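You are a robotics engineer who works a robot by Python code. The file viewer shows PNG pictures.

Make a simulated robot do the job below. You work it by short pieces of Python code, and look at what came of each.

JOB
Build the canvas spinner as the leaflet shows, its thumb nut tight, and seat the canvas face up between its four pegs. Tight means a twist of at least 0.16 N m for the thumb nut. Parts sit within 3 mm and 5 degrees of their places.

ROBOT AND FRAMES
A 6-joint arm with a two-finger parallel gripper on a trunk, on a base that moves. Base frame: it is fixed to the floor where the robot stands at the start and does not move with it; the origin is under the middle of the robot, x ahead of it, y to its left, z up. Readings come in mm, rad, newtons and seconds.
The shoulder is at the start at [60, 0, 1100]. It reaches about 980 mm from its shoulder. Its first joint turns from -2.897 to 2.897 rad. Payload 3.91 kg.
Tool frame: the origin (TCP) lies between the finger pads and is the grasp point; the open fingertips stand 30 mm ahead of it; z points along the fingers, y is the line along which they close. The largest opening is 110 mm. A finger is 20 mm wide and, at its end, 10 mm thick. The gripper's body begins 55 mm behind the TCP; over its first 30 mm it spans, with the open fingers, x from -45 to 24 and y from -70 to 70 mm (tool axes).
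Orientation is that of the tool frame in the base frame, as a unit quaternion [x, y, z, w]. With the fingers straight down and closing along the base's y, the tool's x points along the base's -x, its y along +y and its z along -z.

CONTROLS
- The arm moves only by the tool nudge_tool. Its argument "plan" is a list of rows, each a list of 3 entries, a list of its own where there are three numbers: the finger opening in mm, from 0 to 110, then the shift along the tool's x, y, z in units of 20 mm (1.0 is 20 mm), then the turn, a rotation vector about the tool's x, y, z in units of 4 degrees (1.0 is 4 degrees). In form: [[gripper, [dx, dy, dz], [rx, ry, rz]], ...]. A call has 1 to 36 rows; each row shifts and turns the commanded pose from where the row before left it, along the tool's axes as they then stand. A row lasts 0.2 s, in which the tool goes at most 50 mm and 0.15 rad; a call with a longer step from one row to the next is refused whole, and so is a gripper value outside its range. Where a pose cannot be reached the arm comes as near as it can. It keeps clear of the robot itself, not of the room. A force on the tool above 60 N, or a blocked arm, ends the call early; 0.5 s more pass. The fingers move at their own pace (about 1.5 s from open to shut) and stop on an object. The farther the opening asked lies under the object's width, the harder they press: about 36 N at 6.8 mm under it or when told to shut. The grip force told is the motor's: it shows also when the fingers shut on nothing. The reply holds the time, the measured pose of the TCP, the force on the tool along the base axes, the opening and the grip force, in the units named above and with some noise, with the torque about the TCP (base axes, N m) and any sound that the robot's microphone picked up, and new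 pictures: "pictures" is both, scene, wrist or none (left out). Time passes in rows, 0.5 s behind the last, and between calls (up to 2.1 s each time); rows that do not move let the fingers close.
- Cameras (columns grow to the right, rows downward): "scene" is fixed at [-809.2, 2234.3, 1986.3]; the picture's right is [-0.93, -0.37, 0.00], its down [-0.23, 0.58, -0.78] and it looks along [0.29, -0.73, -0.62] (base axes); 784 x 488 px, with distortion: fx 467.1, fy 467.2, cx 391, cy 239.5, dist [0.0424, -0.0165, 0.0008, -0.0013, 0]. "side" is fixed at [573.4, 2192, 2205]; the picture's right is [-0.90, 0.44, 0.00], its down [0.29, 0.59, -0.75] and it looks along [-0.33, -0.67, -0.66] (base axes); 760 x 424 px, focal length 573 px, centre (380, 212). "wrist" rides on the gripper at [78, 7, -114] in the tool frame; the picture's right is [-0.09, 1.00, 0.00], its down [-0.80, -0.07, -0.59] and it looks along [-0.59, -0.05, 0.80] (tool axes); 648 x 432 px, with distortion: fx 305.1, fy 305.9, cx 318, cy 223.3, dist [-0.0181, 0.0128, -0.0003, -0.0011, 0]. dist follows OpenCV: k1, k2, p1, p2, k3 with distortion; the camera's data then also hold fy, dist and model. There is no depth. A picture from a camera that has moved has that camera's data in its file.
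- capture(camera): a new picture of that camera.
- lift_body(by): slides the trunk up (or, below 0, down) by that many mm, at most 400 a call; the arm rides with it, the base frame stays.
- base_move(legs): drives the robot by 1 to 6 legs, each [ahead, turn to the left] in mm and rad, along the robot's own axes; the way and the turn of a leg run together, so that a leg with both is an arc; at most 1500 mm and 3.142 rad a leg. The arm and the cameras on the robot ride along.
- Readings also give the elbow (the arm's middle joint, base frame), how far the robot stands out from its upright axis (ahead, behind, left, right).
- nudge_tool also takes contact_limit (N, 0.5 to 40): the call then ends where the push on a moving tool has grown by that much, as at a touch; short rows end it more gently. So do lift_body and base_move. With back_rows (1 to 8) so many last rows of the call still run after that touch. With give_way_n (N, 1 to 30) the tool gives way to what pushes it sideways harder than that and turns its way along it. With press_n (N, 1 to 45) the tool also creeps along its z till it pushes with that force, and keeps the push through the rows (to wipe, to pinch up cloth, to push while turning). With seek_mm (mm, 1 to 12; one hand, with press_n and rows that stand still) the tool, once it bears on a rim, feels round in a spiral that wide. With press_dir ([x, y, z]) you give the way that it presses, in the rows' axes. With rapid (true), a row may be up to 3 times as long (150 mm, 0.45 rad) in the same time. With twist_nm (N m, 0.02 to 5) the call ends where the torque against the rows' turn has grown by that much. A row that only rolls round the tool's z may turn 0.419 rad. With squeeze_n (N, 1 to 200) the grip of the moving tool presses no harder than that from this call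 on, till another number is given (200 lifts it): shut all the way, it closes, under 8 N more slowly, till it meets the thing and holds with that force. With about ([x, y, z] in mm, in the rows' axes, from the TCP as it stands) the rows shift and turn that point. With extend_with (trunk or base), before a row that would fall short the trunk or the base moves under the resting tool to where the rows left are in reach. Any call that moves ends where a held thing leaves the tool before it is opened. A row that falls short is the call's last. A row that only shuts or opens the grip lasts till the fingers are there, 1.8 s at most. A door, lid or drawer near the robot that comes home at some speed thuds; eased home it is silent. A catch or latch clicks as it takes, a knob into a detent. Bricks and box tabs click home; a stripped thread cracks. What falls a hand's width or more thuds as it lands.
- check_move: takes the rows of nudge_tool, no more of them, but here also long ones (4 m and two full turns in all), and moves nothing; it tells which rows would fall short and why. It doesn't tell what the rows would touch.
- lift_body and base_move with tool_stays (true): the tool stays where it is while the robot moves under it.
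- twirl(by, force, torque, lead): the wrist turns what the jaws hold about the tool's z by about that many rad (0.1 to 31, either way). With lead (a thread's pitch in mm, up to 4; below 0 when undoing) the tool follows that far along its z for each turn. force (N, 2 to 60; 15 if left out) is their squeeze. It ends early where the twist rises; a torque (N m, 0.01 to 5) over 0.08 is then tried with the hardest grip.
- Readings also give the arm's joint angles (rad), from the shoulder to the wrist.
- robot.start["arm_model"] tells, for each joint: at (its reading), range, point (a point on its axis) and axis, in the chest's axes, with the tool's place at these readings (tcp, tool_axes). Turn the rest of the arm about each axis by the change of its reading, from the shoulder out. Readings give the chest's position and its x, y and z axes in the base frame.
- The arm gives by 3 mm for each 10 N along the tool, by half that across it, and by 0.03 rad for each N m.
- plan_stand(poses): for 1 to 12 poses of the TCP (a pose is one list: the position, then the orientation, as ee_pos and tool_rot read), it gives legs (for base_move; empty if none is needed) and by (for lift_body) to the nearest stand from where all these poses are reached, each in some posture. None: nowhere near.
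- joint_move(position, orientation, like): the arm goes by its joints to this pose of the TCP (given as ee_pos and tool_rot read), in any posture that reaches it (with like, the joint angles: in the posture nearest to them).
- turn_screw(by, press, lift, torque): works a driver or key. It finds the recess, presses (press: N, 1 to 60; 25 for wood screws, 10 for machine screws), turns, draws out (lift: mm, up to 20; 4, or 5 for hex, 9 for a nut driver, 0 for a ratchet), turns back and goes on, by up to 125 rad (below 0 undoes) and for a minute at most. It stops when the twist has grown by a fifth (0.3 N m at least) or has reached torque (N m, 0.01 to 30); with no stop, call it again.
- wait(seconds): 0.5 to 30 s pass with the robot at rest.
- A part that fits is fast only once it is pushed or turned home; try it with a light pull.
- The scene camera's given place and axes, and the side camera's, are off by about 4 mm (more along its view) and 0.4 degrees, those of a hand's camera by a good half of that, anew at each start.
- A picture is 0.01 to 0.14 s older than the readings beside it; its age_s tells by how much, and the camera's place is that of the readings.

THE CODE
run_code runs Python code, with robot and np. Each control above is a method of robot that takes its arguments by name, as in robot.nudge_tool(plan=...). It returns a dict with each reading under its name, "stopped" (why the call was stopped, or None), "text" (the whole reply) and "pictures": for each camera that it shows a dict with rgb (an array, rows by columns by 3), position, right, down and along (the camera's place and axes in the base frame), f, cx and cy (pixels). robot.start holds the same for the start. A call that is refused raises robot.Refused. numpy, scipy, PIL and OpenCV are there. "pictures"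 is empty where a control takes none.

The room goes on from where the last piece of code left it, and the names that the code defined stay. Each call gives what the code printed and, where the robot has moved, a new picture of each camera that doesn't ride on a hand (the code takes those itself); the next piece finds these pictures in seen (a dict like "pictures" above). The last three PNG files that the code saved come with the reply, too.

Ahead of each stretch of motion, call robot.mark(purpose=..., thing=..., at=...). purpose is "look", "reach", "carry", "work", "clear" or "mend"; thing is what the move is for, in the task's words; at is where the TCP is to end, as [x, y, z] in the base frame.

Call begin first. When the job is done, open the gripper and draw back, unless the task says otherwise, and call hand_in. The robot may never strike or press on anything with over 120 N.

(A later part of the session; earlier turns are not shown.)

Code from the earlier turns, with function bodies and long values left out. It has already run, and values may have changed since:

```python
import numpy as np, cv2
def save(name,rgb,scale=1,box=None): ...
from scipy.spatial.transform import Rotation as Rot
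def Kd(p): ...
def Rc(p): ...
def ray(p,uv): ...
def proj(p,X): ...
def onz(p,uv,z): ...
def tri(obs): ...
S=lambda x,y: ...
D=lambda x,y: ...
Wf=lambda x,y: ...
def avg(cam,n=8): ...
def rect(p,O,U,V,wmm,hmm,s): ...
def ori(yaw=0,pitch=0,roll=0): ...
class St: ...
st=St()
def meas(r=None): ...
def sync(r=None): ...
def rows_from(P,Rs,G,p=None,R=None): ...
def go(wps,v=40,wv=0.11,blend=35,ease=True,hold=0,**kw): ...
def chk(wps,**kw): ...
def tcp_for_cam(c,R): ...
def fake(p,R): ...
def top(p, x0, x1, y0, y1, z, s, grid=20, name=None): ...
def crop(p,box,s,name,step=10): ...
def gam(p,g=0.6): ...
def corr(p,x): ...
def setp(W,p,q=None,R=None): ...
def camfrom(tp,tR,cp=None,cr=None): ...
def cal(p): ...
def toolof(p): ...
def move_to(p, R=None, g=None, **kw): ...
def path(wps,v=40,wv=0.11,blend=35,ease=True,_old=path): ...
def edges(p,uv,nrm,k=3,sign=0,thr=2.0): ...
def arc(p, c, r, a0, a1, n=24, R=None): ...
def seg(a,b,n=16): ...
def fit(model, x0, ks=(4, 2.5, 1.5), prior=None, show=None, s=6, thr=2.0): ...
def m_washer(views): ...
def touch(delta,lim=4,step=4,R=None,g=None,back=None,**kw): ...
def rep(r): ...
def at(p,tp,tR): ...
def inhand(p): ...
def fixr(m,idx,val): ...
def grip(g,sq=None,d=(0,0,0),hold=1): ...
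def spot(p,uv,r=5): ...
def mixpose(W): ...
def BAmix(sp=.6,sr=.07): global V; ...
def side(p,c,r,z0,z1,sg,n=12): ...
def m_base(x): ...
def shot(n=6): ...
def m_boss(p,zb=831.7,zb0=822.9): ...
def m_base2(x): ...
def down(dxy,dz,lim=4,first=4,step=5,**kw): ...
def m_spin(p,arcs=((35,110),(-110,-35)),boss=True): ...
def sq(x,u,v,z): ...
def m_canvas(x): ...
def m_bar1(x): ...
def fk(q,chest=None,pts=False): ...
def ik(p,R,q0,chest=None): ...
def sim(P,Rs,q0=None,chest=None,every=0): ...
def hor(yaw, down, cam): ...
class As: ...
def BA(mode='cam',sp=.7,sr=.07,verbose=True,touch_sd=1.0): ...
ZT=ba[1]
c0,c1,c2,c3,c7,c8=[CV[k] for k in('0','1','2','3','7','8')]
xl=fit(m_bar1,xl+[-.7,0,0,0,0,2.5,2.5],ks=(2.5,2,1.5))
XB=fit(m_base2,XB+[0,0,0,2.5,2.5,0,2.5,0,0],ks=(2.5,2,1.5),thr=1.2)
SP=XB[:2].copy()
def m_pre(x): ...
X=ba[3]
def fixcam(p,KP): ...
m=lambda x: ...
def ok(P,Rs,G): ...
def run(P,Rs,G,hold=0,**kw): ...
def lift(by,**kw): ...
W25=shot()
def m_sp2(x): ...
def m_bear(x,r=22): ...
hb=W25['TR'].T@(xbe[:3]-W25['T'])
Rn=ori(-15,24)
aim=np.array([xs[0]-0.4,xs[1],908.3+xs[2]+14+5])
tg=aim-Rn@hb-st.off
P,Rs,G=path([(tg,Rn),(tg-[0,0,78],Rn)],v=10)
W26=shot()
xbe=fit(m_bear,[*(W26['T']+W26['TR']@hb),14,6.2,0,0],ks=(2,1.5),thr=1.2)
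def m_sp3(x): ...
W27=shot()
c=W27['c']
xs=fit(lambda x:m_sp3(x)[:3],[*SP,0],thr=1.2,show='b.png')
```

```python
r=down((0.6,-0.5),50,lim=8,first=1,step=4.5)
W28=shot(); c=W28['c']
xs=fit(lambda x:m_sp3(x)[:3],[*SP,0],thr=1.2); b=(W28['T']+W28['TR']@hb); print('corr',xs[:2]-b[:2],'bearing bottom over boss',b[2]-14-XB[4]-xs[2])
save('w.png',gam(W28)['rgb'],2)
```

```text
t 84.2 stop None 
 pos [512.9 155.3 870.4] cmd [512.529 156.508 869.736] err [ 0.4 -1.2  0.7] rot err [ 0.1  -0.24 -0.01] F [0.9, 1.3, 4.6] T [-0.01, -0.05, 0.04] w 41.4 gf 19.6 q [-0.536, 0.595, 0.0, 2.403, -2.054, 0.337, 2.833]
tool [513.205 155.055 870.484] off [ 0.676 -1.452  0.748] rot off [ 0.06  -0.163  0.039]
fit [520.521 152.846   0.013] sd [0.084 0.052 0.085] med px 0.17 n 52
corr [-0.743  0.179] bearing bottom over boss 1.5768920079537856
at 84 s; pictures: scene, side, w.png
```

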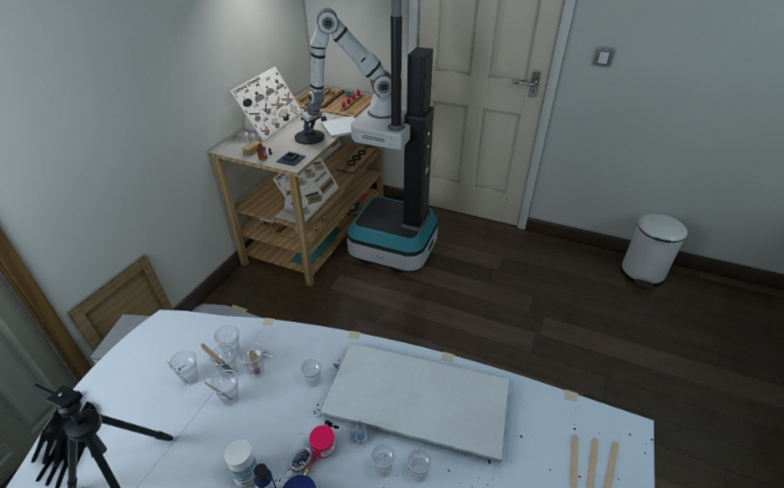

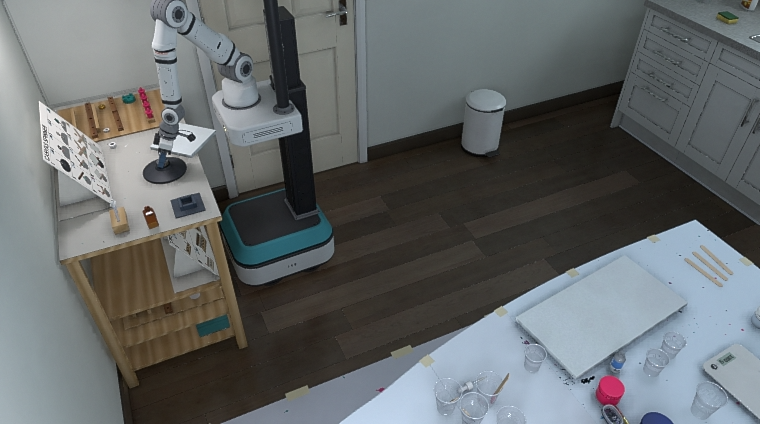

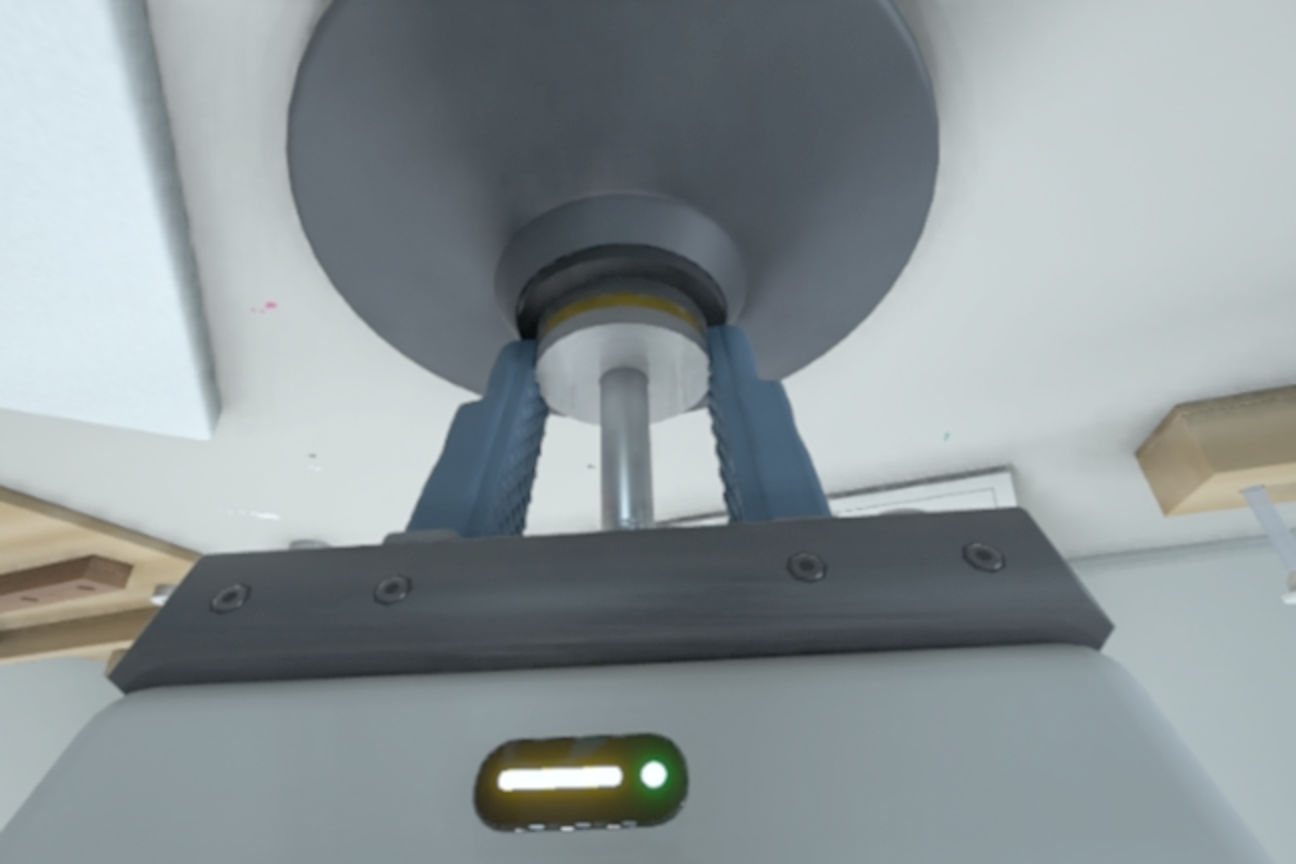

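```python
def m_hub(views,lug=True):
    def m(x):
        cx,cy,zt,R,yaw,hw,hl=x; o=[]
        for p in views:
            o+=[(p,arc(p,[cx,cy,zt],6.3,-180,180,16)),(p,arc(p,[cx,cy,zt-16],R,125,235,14))]
            for k in range(4):
                a=np.radians(yaw+90*k); 
                aa=a+np.radians(np.linspace(-17,17,6)); mid=np.array([np.cos(a),np.sin(a)]); d=np.array([cx,cy])-p['position'][:2]
                if mid@d/np.linalg.norm(d)>-0.2: o.append((p,np.c_[cx+R*np.cos(aa),cy+R*np.sin(aa),0*aa+zt]))
        return o
    return m
for uv in[(143.3,89.5),(162,116),(186.5,110),(168.5,79.5)]:
    q=onz(c1,uv,832); d=q[:2]-X['hubhole'][:2]; print(q,np.linalg.norm(d),np.degrees(np.arctan2(d[1],d[0])))
print(tri([(c1,(143.3,89.5)),(c3,(60,261))]),tri([(c1,(162,116)),(c3,(85,282.5))]))
Rv=ori(-10,0); zt=st.R[:,2]
w1=[(st.p-zt*55+[0,0,38],None,76)]
P,Rs,G=path(w1); q=sim(P,Rs)
with As(P[-1],Rs[-1]):
    w2=[([510,90,985],ori(-14,9)),([550,-330,990],Rv),([564,-472,925],Rv)]
    P,Rs,G=path(w2,blend=60); sim(P,Rs,q)
```

```text
[ 552.96  -486.582  832.   ] 17.91831616634032 -126.89050618974186
[ 577.963 -480.909  832.   ] 16.671911352681185 -31.286045064554216
[ 574.471 -455.893  832.   ] 19.577044722284192 56.675625232581275
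[ 546.787 -460.964  832.   ] 20.346763460324034 146.3075107196726
(array([ 552.804, -493.234,  824.556]), [array([-4. , -2.7]), array([3.9, 1.6])]) (array([ 579.456, -483.367,  827.939]), [array([-0.3, -0.2]), array([0.3, 0.1])])
rows 5 end q [-0.591  0.324  2.448 -1.314  0.322  2.108] margin [2.272 1.464 0.118 0.808 1.67  0.169] max step [0.013 0.075 0.018 0.219 0.016 0.216] min|q6| 0.31 err 0.0001
rows 19 end q [ 0.831  0.868  1.401  0.     0.872 -0.657] margin [2.031 1.191 0.118 1.549 1.135 0.894] max step [0.128 0.08  0.105 0.448 0.072 0.567] min|q6| 0.29 err 0.0001
at 84 s; pictures: none, as the robot has not moved
```

```python
robot.mark(purpose='clear',thing='bearing',at=w1[0][0].tolist())
P,Rs,G=path(w1,v=32)
r=run([st.p.copy()]+P,[st.R]+Rs,[76]*(len(P)+1))
W29=shot(); save('a.png',gam(W29)['rgb'][:260,150:480],3)
robot.mark(purpose='reach',thing='hub',at=[564,-472,842])
w2=[([500,140,975],ori(-15,12)),([515,30,990],ori(-13,3)),([552,-350,985],Rv),([564,-472,915],Rv)]
P,Rs,G=path(w2,blend=50,v=42,wv=.07); sim(P,Rs)
r=go(w2,blend=50,v=42,wv=.07)
W30=shot(); save('w.png',gam(W30)['rgb'],2)
```

```text
t 86.8 stop None 
 pos [491.3 162.8 956.8] cmd [490.921 162.297 957.981] err [ 0.4  0.5 -1.2] rot err [0.11 0.01 0.1 ] F [0.1, 0.0, 0.0] T [0.0, -0.03, 0.06] w 75.5 gf 0.1 q [-0.59, 0.326, 0.0, 2.443, -1.312, 0.321, 2.105]
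tool [492.004 163.052 957.355] off [ 1.084  0.755 -0.626] rot off [0.071 0.04  0.003]
rows 21 end q [ 0.831  0.884  1.402  0.     0.856 -0.657] margin [2.031 1.176 0.123 1.55  1.151 0.897] max step [0.122 0.083 0.101 0.316 0.063 0.356] min|q6| 0.3 err 0.0
t 91.5 stop None 
 pos [ 560.  -475.9  915. ] cmd [ 564. -472.  915.] err [-4.  -3.9  0. ] rot err [ 0.34 -0.03  0.13] F [0.4, 0.1, -0.4] T [-0.02, -0.02, -0.02] w 75.5 gf 0.1 q [0.841, 0.887, 0.0, 1.395, 0.005, 0.864, -0.67]
tool [ 560.775 -476.32   915.37 ] off [-3.225 -4.32   0.37 ] rot off [ 0.305 -0.029  0.075]
at 91 s; pictures: scene, side, a.png, w.png
```

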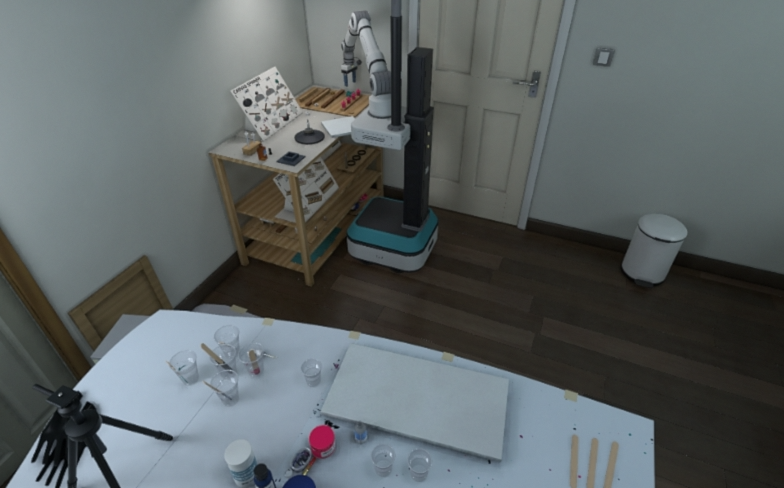

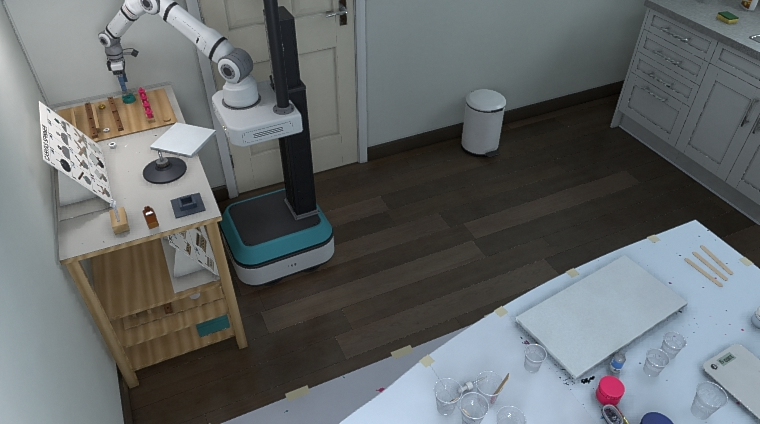

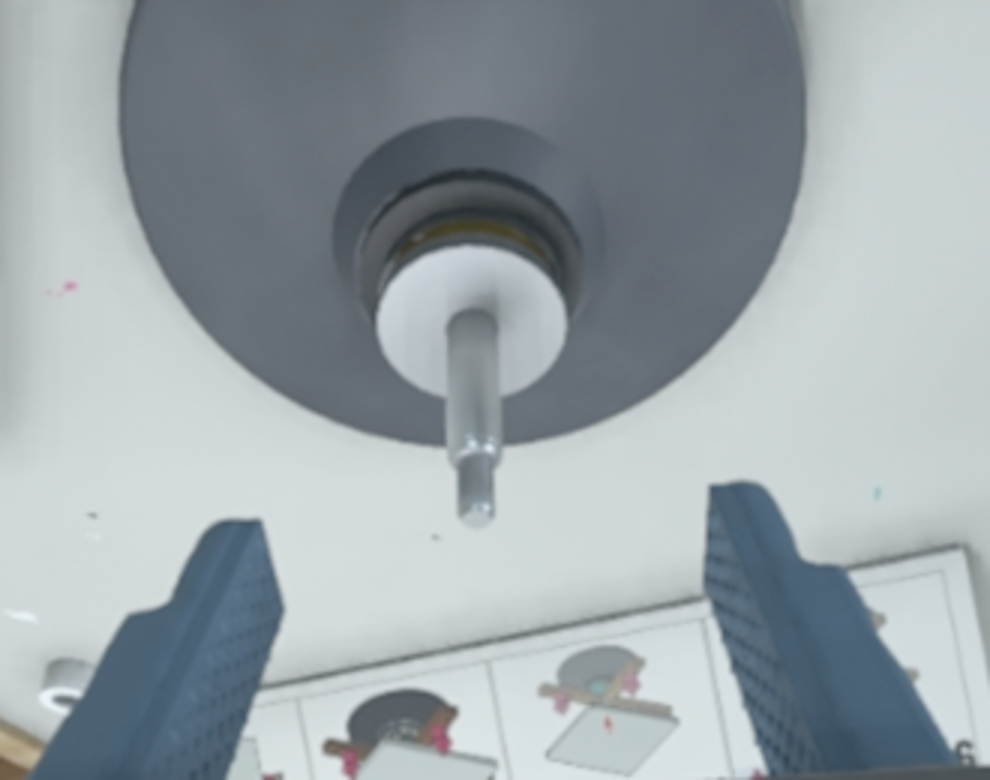

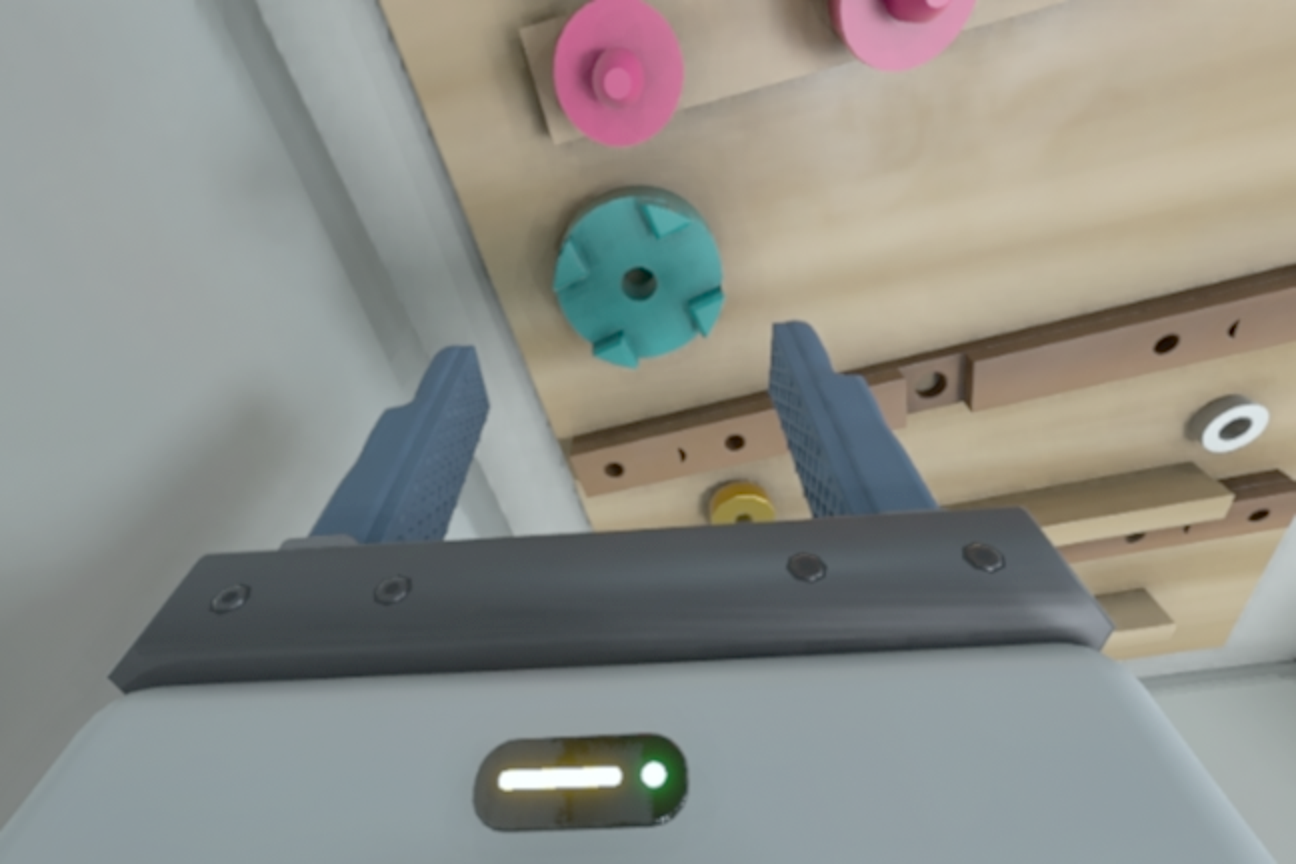

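```python
_shot=shot
def shot(n=6):
    p=_shot(n); st.p=p['T'].copy(); st.R=p['TR'].copy(); st.off=np.zeros(3); st.eoff=np.zeros(3); return p
st.p=W30['T'].copy(); st.R=W30['TR'].copy(); st.off=np.zeros(3); st.eoff=np.zeros(3)
c=W30['c']
def m_hub(views,hh=None):
    def m(x):
        cx,cy,zt,R,yaw,hw,hl,th=x; o=[]
        for p in views:
            o+=[(p,arc(p,[cx,cy,zt],6.3,-100,100,12)),(p,arc(p,[cx,cy,zt-th],R,135,225,14))]
            for k in range(4):
                a=np.radians(yaw+90*k); aa=a+np.radians(np.linspace(-15,15,6)); mid=np.array([np.cos(a),np.sin(a)]); d=np.array([cx,cy])-p['position'][:2]; d/=np.linalg.norm(d)
                if mid@d>-0.1: o.append((p,np.c_[cx+R*np.cos(aa),cy+R*np.sin(aa),0*aa+zt]))
                fr=[cx,cy,yaw+90*k]
                o+=[(p,seg(sq(fr,hw+2,hw,zt+hl),sq(fr,hw+11,hw,zt+hl),5)),(p,seg(sq(fr,hw,hw+2,zt+hl),sq(fr,hw,hw+11,zt+hl),5))]
        return o
    return m
h0=onz(c,(319.5,141.5),824.5); print(h0)
xhub=fit(m_hub([c]),[h0[0],h0[1],824.5,30,11,13,6,16],ks=(2.5,2,1.5),show='a.png',thr=1.0,prior=[5,5,.7,3,10,2,3,.5])
```

```text
[ 564.206 -472.418  824.5  ]
fit [ 564.234 -472.47   824.228   29.014   11.856   13.304    5.102   15.632] sd [0.307 0.093 0.749 0.14  0.21  0.077 0.317 0.576] med px 0.2 n 75
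at 91 s; pictures: a.png
```

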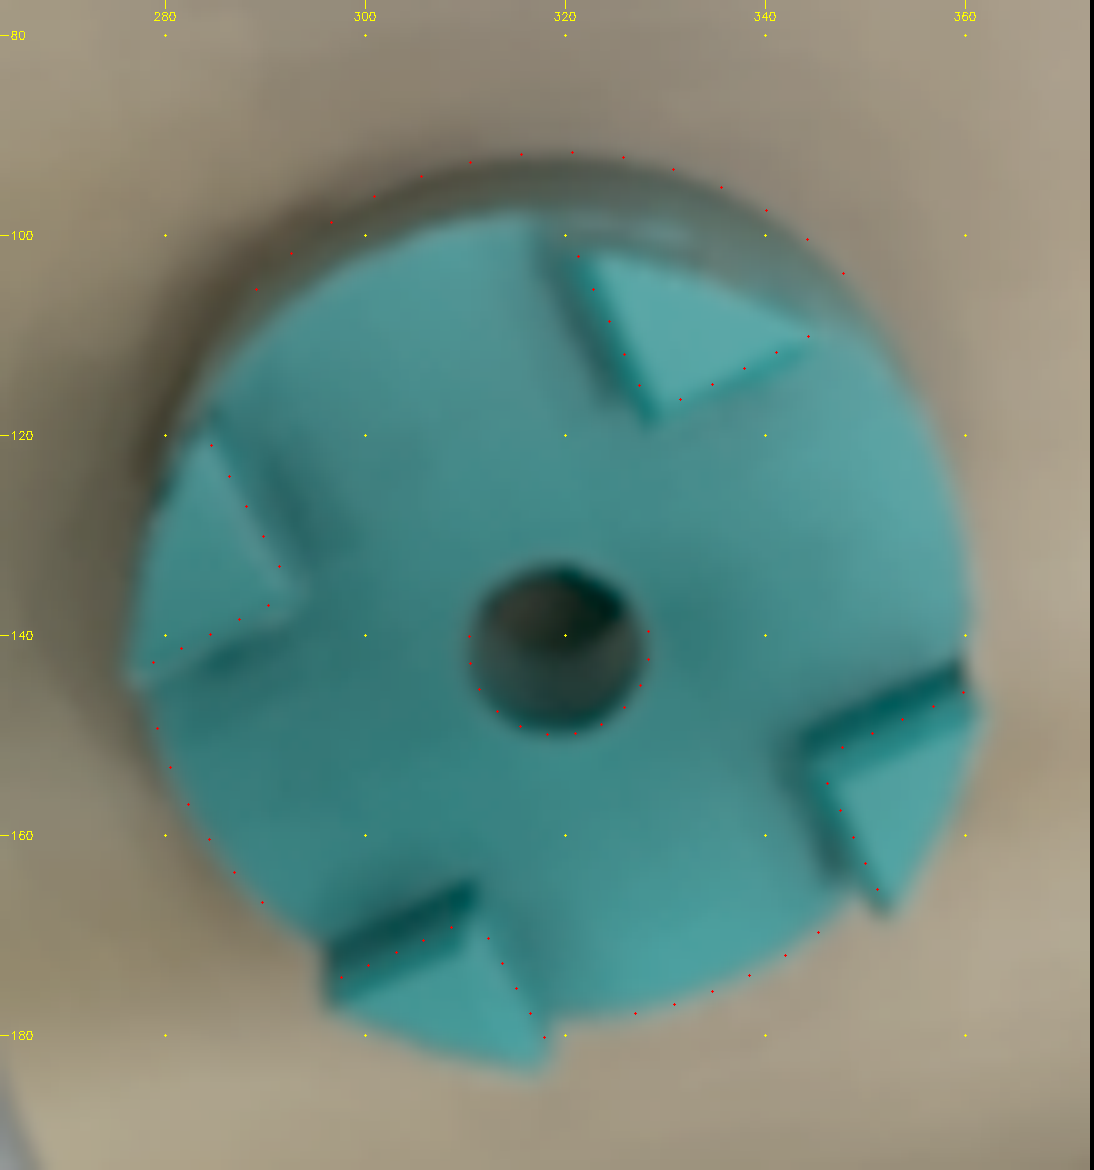

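```python
def descend(p,R=None,g=None,v=22):
    p=np.array(p,float); h=st.p[2]-p[2]
    return go([(p+[0,0,min(35,h*.6)],R,g),(p,R,g)],v=v,blend=12)
r=descend([564.2,-472.5,841.5],Rv)
print(r['contact_force'])
r=grip(0,25,hold=4)
W31=shot(); c=W31['c']
xhub2=fit(m_hub([c]),xhub,ks=(3,2,1.5),show='a.png',thr=1.0,prior=[5,5,3,.02,10,2,3,.5])
print('in hand',W31['TR'].T@(xhub2[:3]-W31['T']))
```

```text
t 93.1 stop None 
 pos [ 565.1 -471.4  840.6] cmd [ 564.2 -472.5  841.5] err [ 0.9  1.1 -0.9] rot err [-0.13 -0.22 -0.1 ] F [-0.2, -0.1, -0.1] T [-0.02, 0.01, 0.01] w 75.5 gf 0.1 q [0.829, 1.005, 0.0, 1.388, 0.0, 0.745, -0.654]
[-0.2, -0.1, -0.1]
t 95.1 stop None 
 pos [ 564.5 -472.1  840.5] cmd [ 564.2 -472.5  841.5] err [ 0.3  0.4 -1. ] rot err [-0.25 -0.21 -0.1 ] F [-0.9, -0.7, 0.1] T [0.01, -0.02, 0.01] w 57.2 gf 22.6 q [0.829, 1.004, 0.0, 1.388, -0.002, 0.745, -0.654]
   {'mean force': [-0.11, 0.05, 0.33]}
tool [ 564.479 -472.448  840.768] off [ 0.279  0.052 -0.732] rot off [-0.315 -0.075 -0.097]
fit [ 563.33  -472.609  822.897   29.014   11.301   13.046    5.632   15.775] sd [0.218 0.082 0.319 0.02  0.138 0.07  0.145 0.413] med px 0.13 n 73
in hand [ 1.143 -0.267 17.87 ]
at 95 s; pictures: scene, side, a.png
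```

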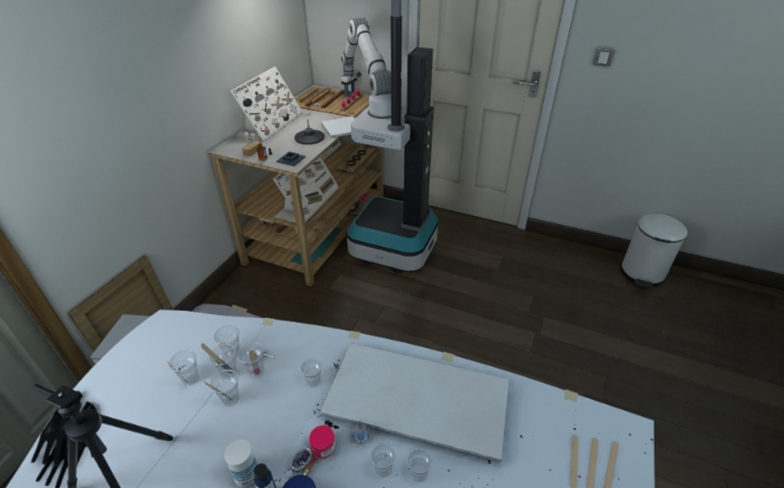

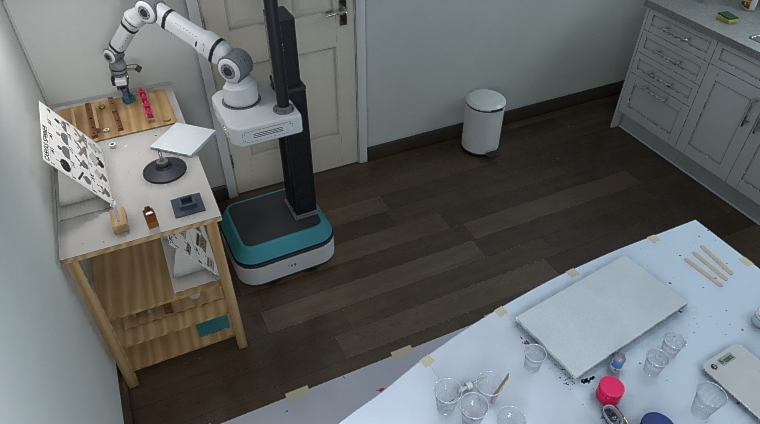

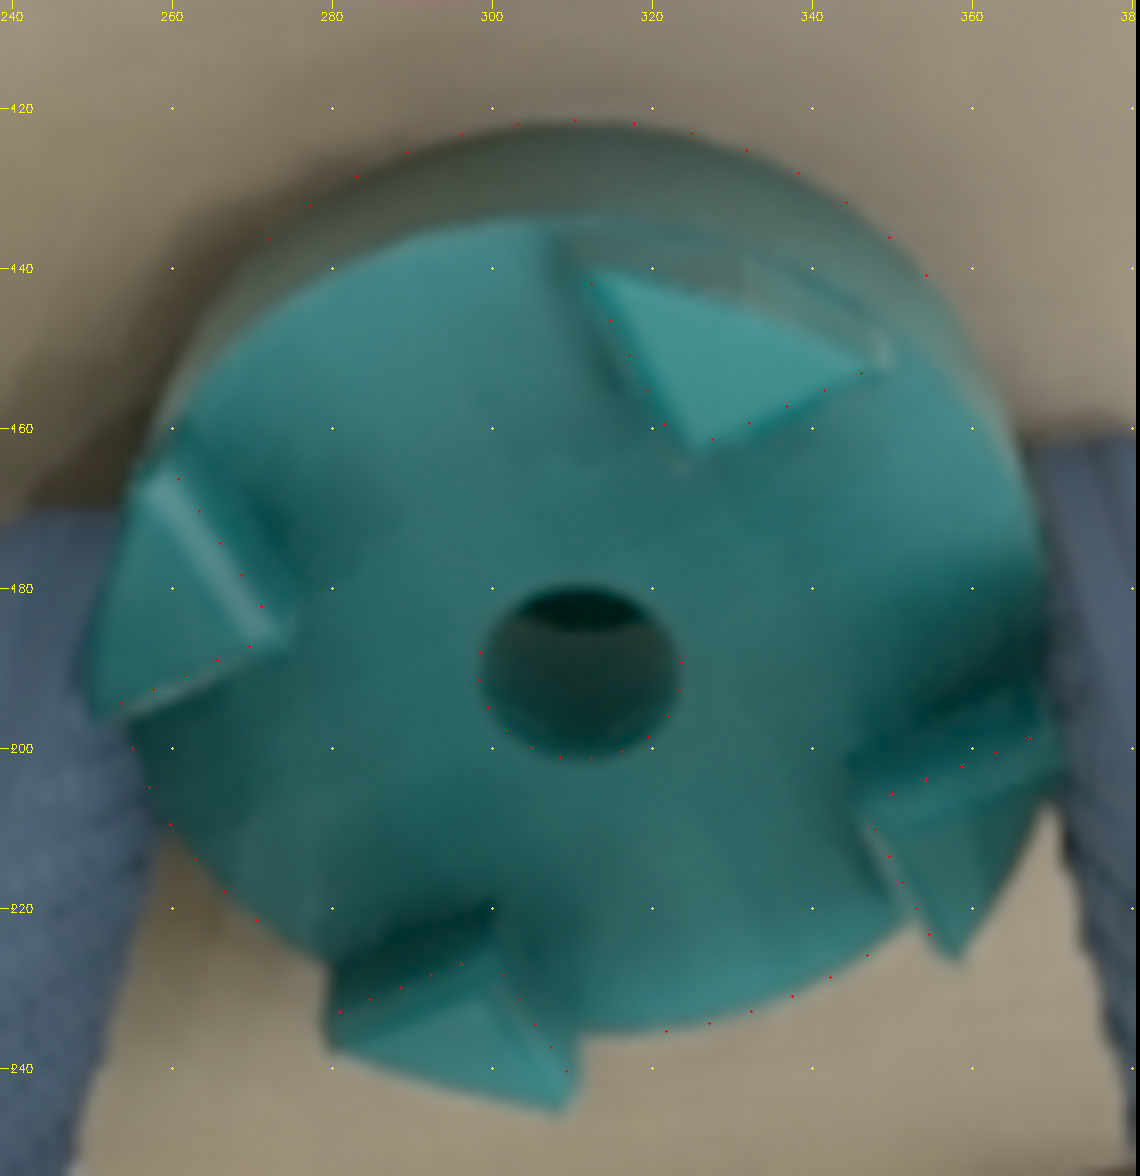

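```python
hh=W31['TR'].T@(xhub2[:3]-W31['T']); Rn=ori(23.6,0)
tg=np.array([*SP,932])-Rn@hh
robot.mark(purpose='carry',thing='hub onto the spindle',at=(tg-[0,0,65]).tolist())
wps=[(st.p+[0,0,95],None,0),([530,60,985],ori(20,0)),(tg+[0,0,22],Rn),(tg,Rn)]
P,Rs,G=path(wps,blend=50); sim(P,Rs)
r=go(wps,blend=50)
W32=shot(); c=W32['c']
def spin_fit(c,lo=50,hi=95,boss=(100,260),show=None):
    cx,cy,R,ze,zb,rb,zb0,rb0,rs=XB
    def m(x):
        o=[(c,arc(c,[x[0],x[1],ze+x[2]],R,lo,hi,16)),(c,arc(c,[x[0],x[1],ze+x[2]],R,-hi,-lo,16)),(c,arc(c,[x[0],x[1],ZT+6+x[2]],R,115,135,8)),(c,arc(c,[x[0],x[1],ZT+6+x[2]],R,225,245,8))][:2]
        if boss: o.append((c,arc(c,[x[0],x[1],zb0+x[2]],rb0,*boss)))
        return o
    return fit(m,[*SP,0],ks=(5,3,2,1.5),thr=1.2,show=show)
xs=spin_fit(c,55,100,show='b.png')
h=W32['T']+W32['TR']@hh; xh2=fit(m_hub([c]),[*h,29.014,45,13.05,5.6,15.8],ks=(2,1.5),thr=1.0,prior=[5,5,3,.02,10,2,3,.5])
print('corr',xs[:2]-xh2[:2],xs[:2]-h[:2]); save('w.png',gam(W32)['rgb'],2)
```

```text
rows 21 end q [-0.381  0.427  2.197  0.     0.518 -0.03 ] margin [2.032 1.055 0.33  2.858 1.162 2.348] max step [0.097 0.065 0.113 0.002 0.049 0.069] min|q6| 0.52 err 0.0
t 99.8 stop None 
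 pos [523.4 158.2 952.5] cmd [520.792 153.795 949.87 ] err [2.6 4.4 2.6] rot err [-0.27  0.18  0.05] F [0.1, -0.3, -0.5] T [0.01, 0.02, 0.02] w 57.2 gf 22.2 q [-0.387, 0.424, 0.0, 2.183, -0.005, 0.536, -0.021]
tool [522.914 157.896 953.239] off [2.122 4.101 3.37 ] rot off [-0.29   0.159  0.055]
fit [519.538 153.964   1.082] sd [0.069 0.049 0.177] med px 0.12 n 55
fit [522.192 157.037 934.891  29.014  45.248  12.647   6.354  16.243] sd [0.273 0.087 0.385 0.02  0.133 0.069 0.16  0.558] med px 0.21 n 75
corr [-2.654 -3.073] [-2.388 -3.139]
at 100 s; pictures: scene, side, b.png, w.png
```

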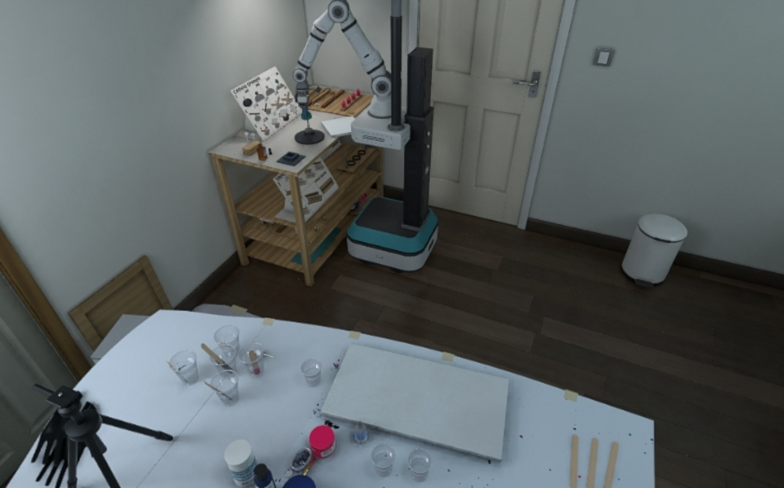

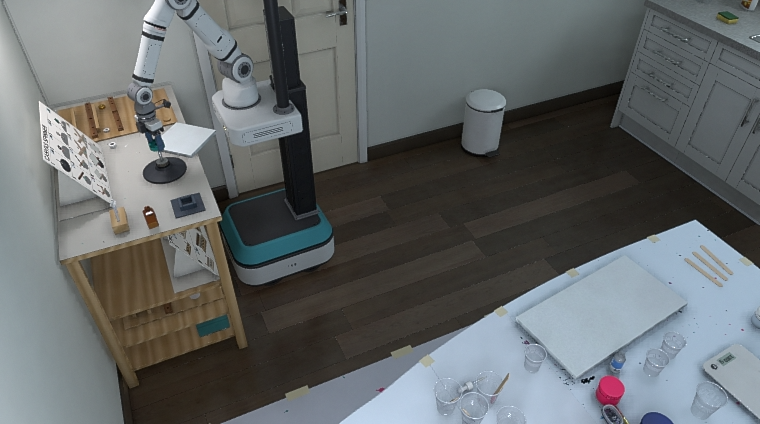

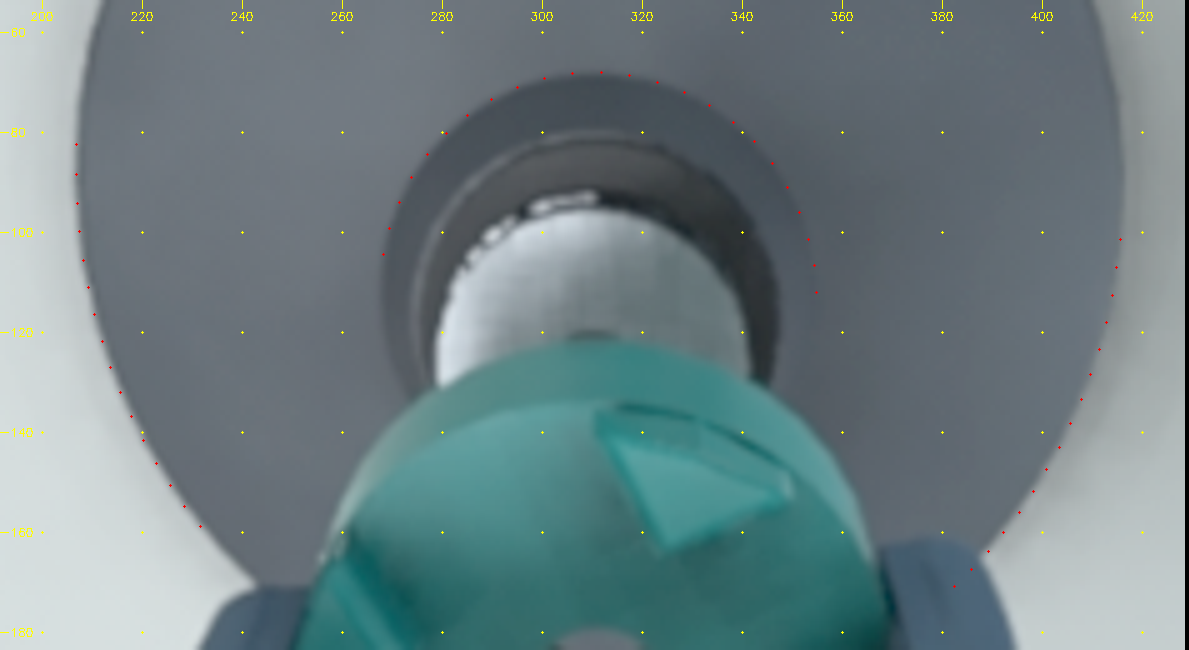

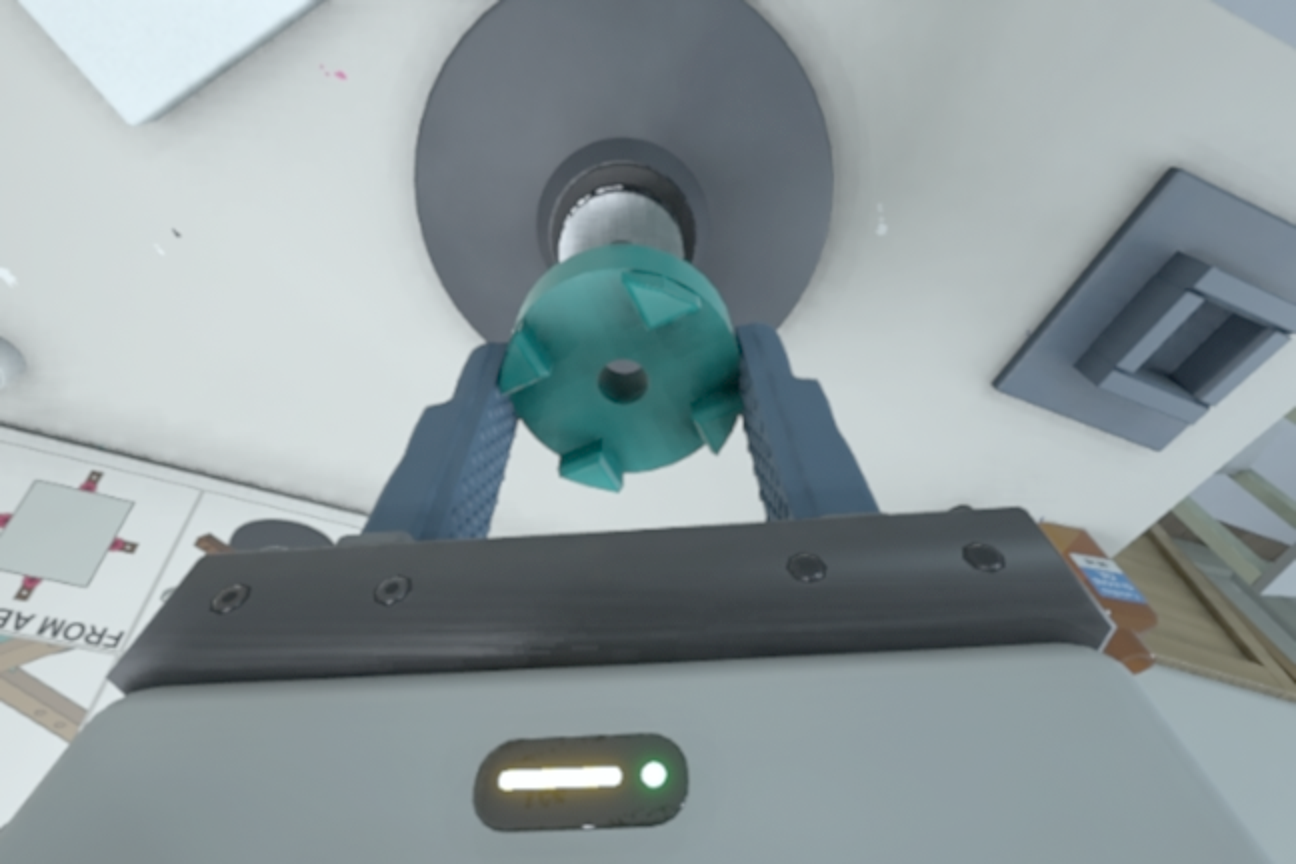

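```python
def down(dxy,dz,lim=4,first=4,step=5,R=None,**kw):
    p0=st.p.copy(); a=p0+[dxy[0],dxy[1],-first]; n=int(np.ceil((dz-first)/step))
    P=[a]+[a-[0,0,(dz-first)*(i+1)/n] for i in range(n)]
    return run(P,[st.R if R is None else R]*len(P),[st.g]*len(P),contact_limit=lim,**kw)
r=down((-2.5,-3.1),68,lim=8,first=3,step=4.5,R=Rn)
W33=shot(); c=W33['c']; xs=spin_fit(c,65,100,boss=(130,230))
h=W33['T']+W33['TR']@hh; print('corr',xs[:2]-h[:2],'hub bottom over boss',h[2]-16-XB[4]-xs[2]); save('w.png',gam(W33)['rgb'],2)
```

```text
t 103.6 stop stopped in row 16: the force on the tool changed by as much as was asked; the commanded pose now lies on the row's line, as far along as the tool got 
 pos [520.  153.6 888.9] cmd [520.414 154.796 888.9  ] err [-0.4 -1.2 -0. ] rot err [ 0.5  -0.13  0.05] F [-0.8, 3.0, -1.1] T [-0.02, 0.05, 0.04] w 57.2 gf 22.8 q [-0.375, 0.565, 0.0, 2.208, 0.021, 0.365, -0.056]
tool [520.329 153.548 889.143] off [-0.085 -1.248  0.243] rot off [ 0.466 -0.088  0.059]
fit [518.988 153.398   0.285] sd [0.048 0.04  0.103] med px 0.1 n 56
corr [-0.429  0.408] hub bottom over boss 20.83493093012875
at 104 s; pictures: scene, side, w.png
```

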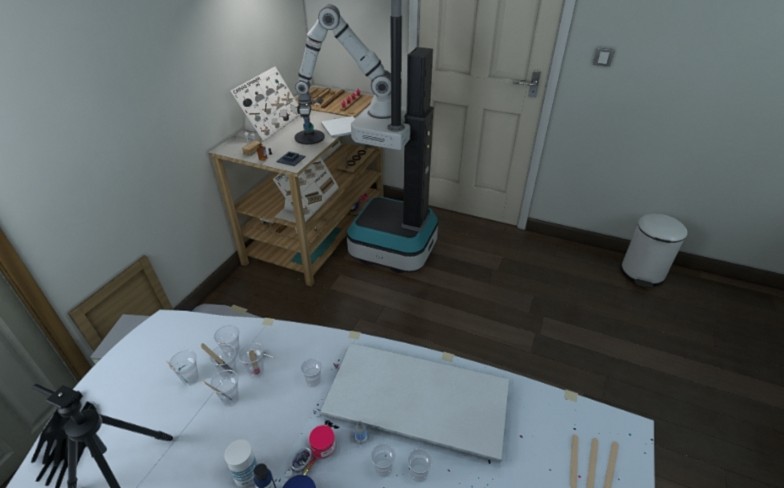

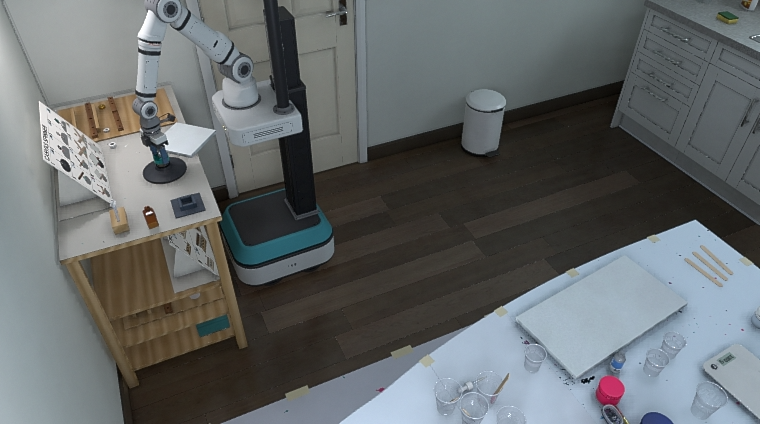

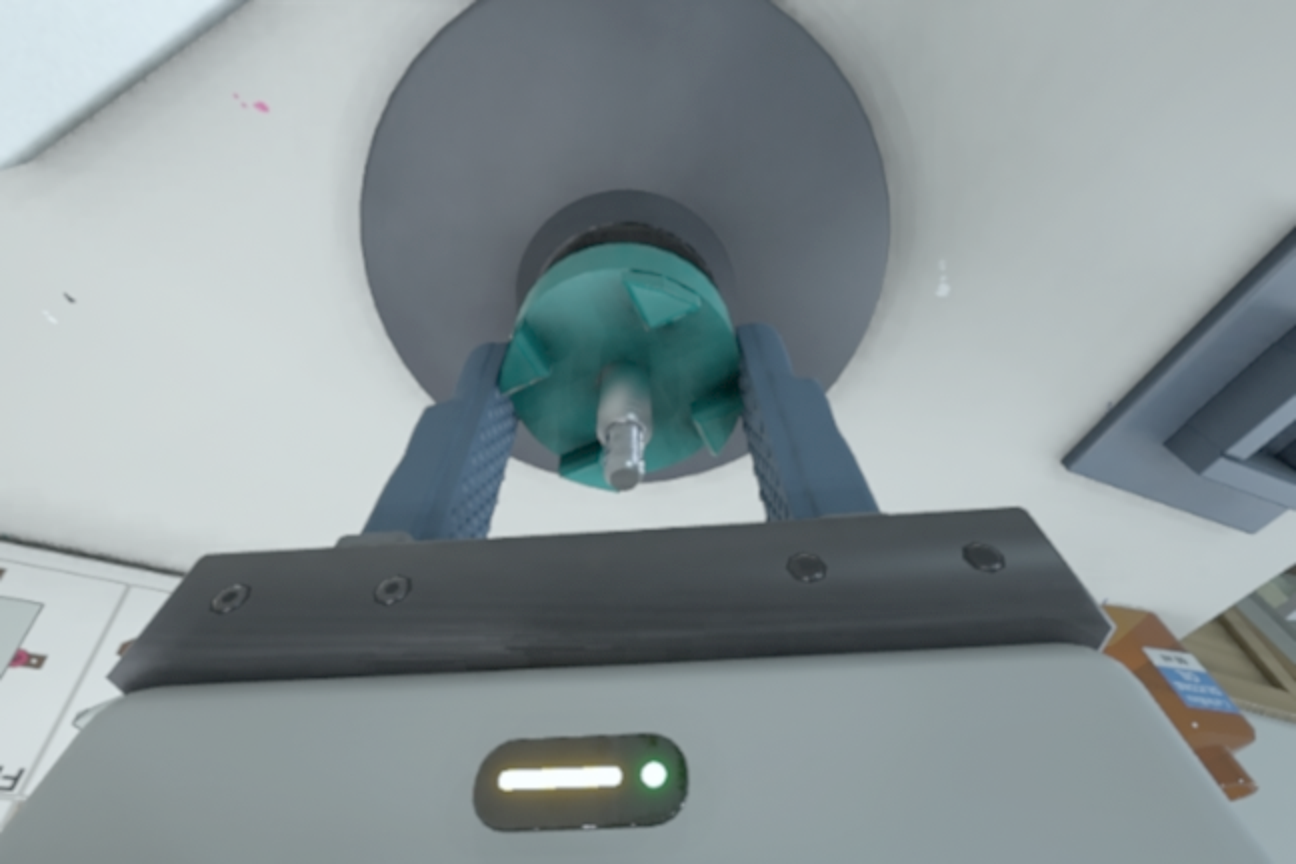

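```python
p0=st.p.copy()
r=run([p0+[-.1,.4,-2.2],p0+[-.2,.5,-4.4]],[st.R]*2,[0,0],hold=2)
W33=shot(); c=W33['c']; xs=spin_fit(c,65,100,boss=(130,230))
h=W33['T']+W33['TR']@hh; print('corr',xs[:2]-h[:2],'hub bottom over boss',h[2]-16-XB[4]-xs[2])
```

```text
t 104.4 stop None 
 pos [519.5 155.7 885.4] cmd [520.129 154.048 884.743] err [-0.6  1.7  0.7] rot err [-0.08 -0.07 -0.12] F [-1.3, 2.6, 2.5] T [0.0, 0.0, -0.02] w 57.2 gf 22.7 q [-0.377, 0.574, 0.0, 2.206, 0.017, 0.356, -0.052]
   {'mean force': [-1.15, 3.29, 1.84]}
tool [520.15  154.509 885.679] off [0.021 0.461 0.936] rot off [-0.097 -0.066 -0.141]
fit [518.919 154.269   0.335] sd [0.049 0.04  0.104] med px 0.11 n 56
corr [-0.338  0.346] hub bottom over boss 17.320978815236245
at 104 s; pictures: scene, side
```

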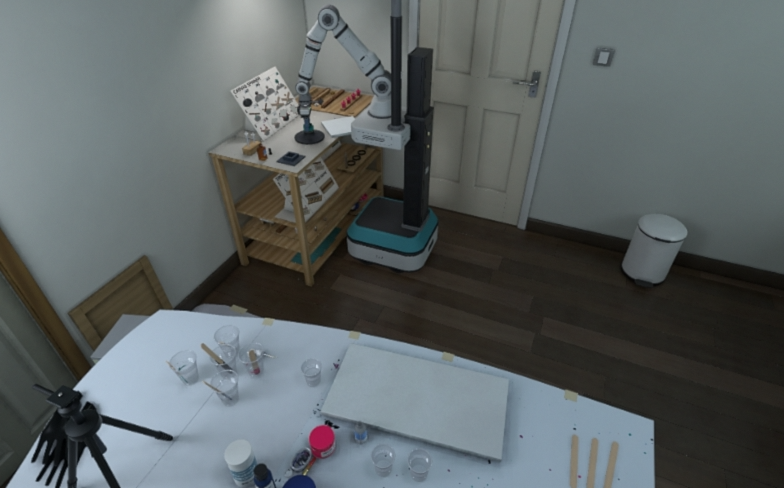

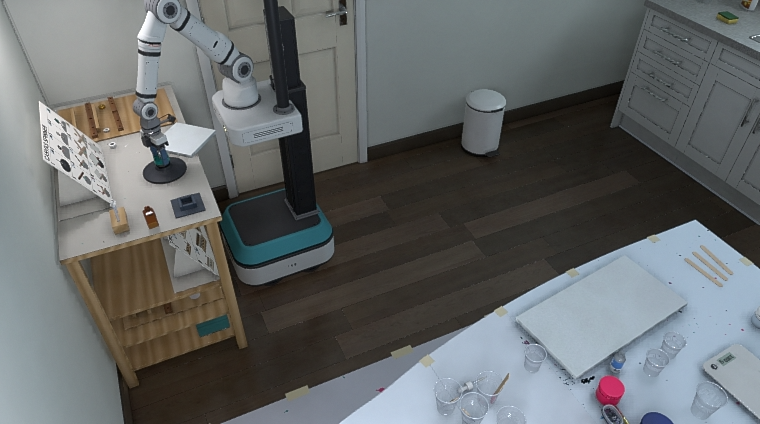

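```python
robot.mark(purpose='clear',thing='hub',at=(st.p+[0,0,66]).tolist())
P,Rs,G=path([(st.p+[0,0,66],None,72)],v=33)
r=run([st.p.copy()]+P,[st.R]+Rs,[72]*(len(P)+1))
W34=shot(); c=W34['c']; xs=spin_fit(c,20,100)
xhub3=fit(m_hub([c])if 0 else (lambda x:m_hub([c])(x)[1:]),[xs[0],xs[1],867.1+xs[2],29.014,45,12.8,6,16],ks=(2.5,2,1.5),thr=1.0,prior=[.5,.5,1,.02,10,2,3,.5],show='a.png')
g1=sq(xl,0,42,841.2); Rb1=ori(90+xl[2],0); print(g1)
robot.mark(purpose='reach',thing='lower bar',at=g1.tolist())
wps=[([545,20,975],ori(42,0),46),(g1+[0,15,110],ori(88,0)),(g1+[0,0,62],Rb1)]
P,Rs,G=path(wps,blend=50); sim(P,Rs)
r=go(wps,blend=50)
W35=shot(); save('w.png',gam(W35)['rgb'],2)
```

```text
t 106.7 stop None 
 pos [523.2 153.7 952.8] cmd [520.15  154.509 951.679] err [ 3.  -0.8  1.1] rot err [0.02 0.   0.02] F [0.3, 0.7, -0.3] T [-0.01, 0.01, -0.05] w 72.0 gf 0.0 q [-0.375, 0.422, 0.0, 2.192, 0.01, 0.522, -0.047]
tool [523.353 153.728 952.724] off [ 3.202 -0.78   1.045] rot off [-0.049 -0.011  0.045]
fit [519.594 153.739   1.388] sd [0.075 0.057 0.184] med px 0.17 n 55
fit [519.828 153.598 869.051  29.015  44.978  13.487   4.014  15.934] sd [0.173 0.077 0.394 0.02  0.169 0.069 0.307 0.47 ] med px 0.14 n 60
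[ 637.245 -327.246  841.2  ]
rows 16 end q [ 0.576  0.825  1.567  0.     0.75  -2.166] margin [2.287 1.235 0.352 2.852 1.208 0.835] max step [0.09  0.06  0.096 0.003 0.043 0.176] min|q6| 0.52 err 0.0
t 110.3 stop None 
 pos [ 632.5 -325.1  902.9] cmd [ 637.245 -327.246  903.2  ] err [-4.7  2.1 -0.3] rot err [-0.08  0.08 -0.02] F [0.0, 0.1, 0.8] T [-0.01, 0.01, -0.01] w 45.9 gf 0.2 q [0.578, 0.819, 0.0, 1.58, -0.003, 0.745, -2.166]
tool [ 632.949 -326.13   903.237] off [-4.297  1.117  0.037] rot off [-0.085  0.092 -0.037]
at 110 s; pictures: scene, side, a.png, w.png
```

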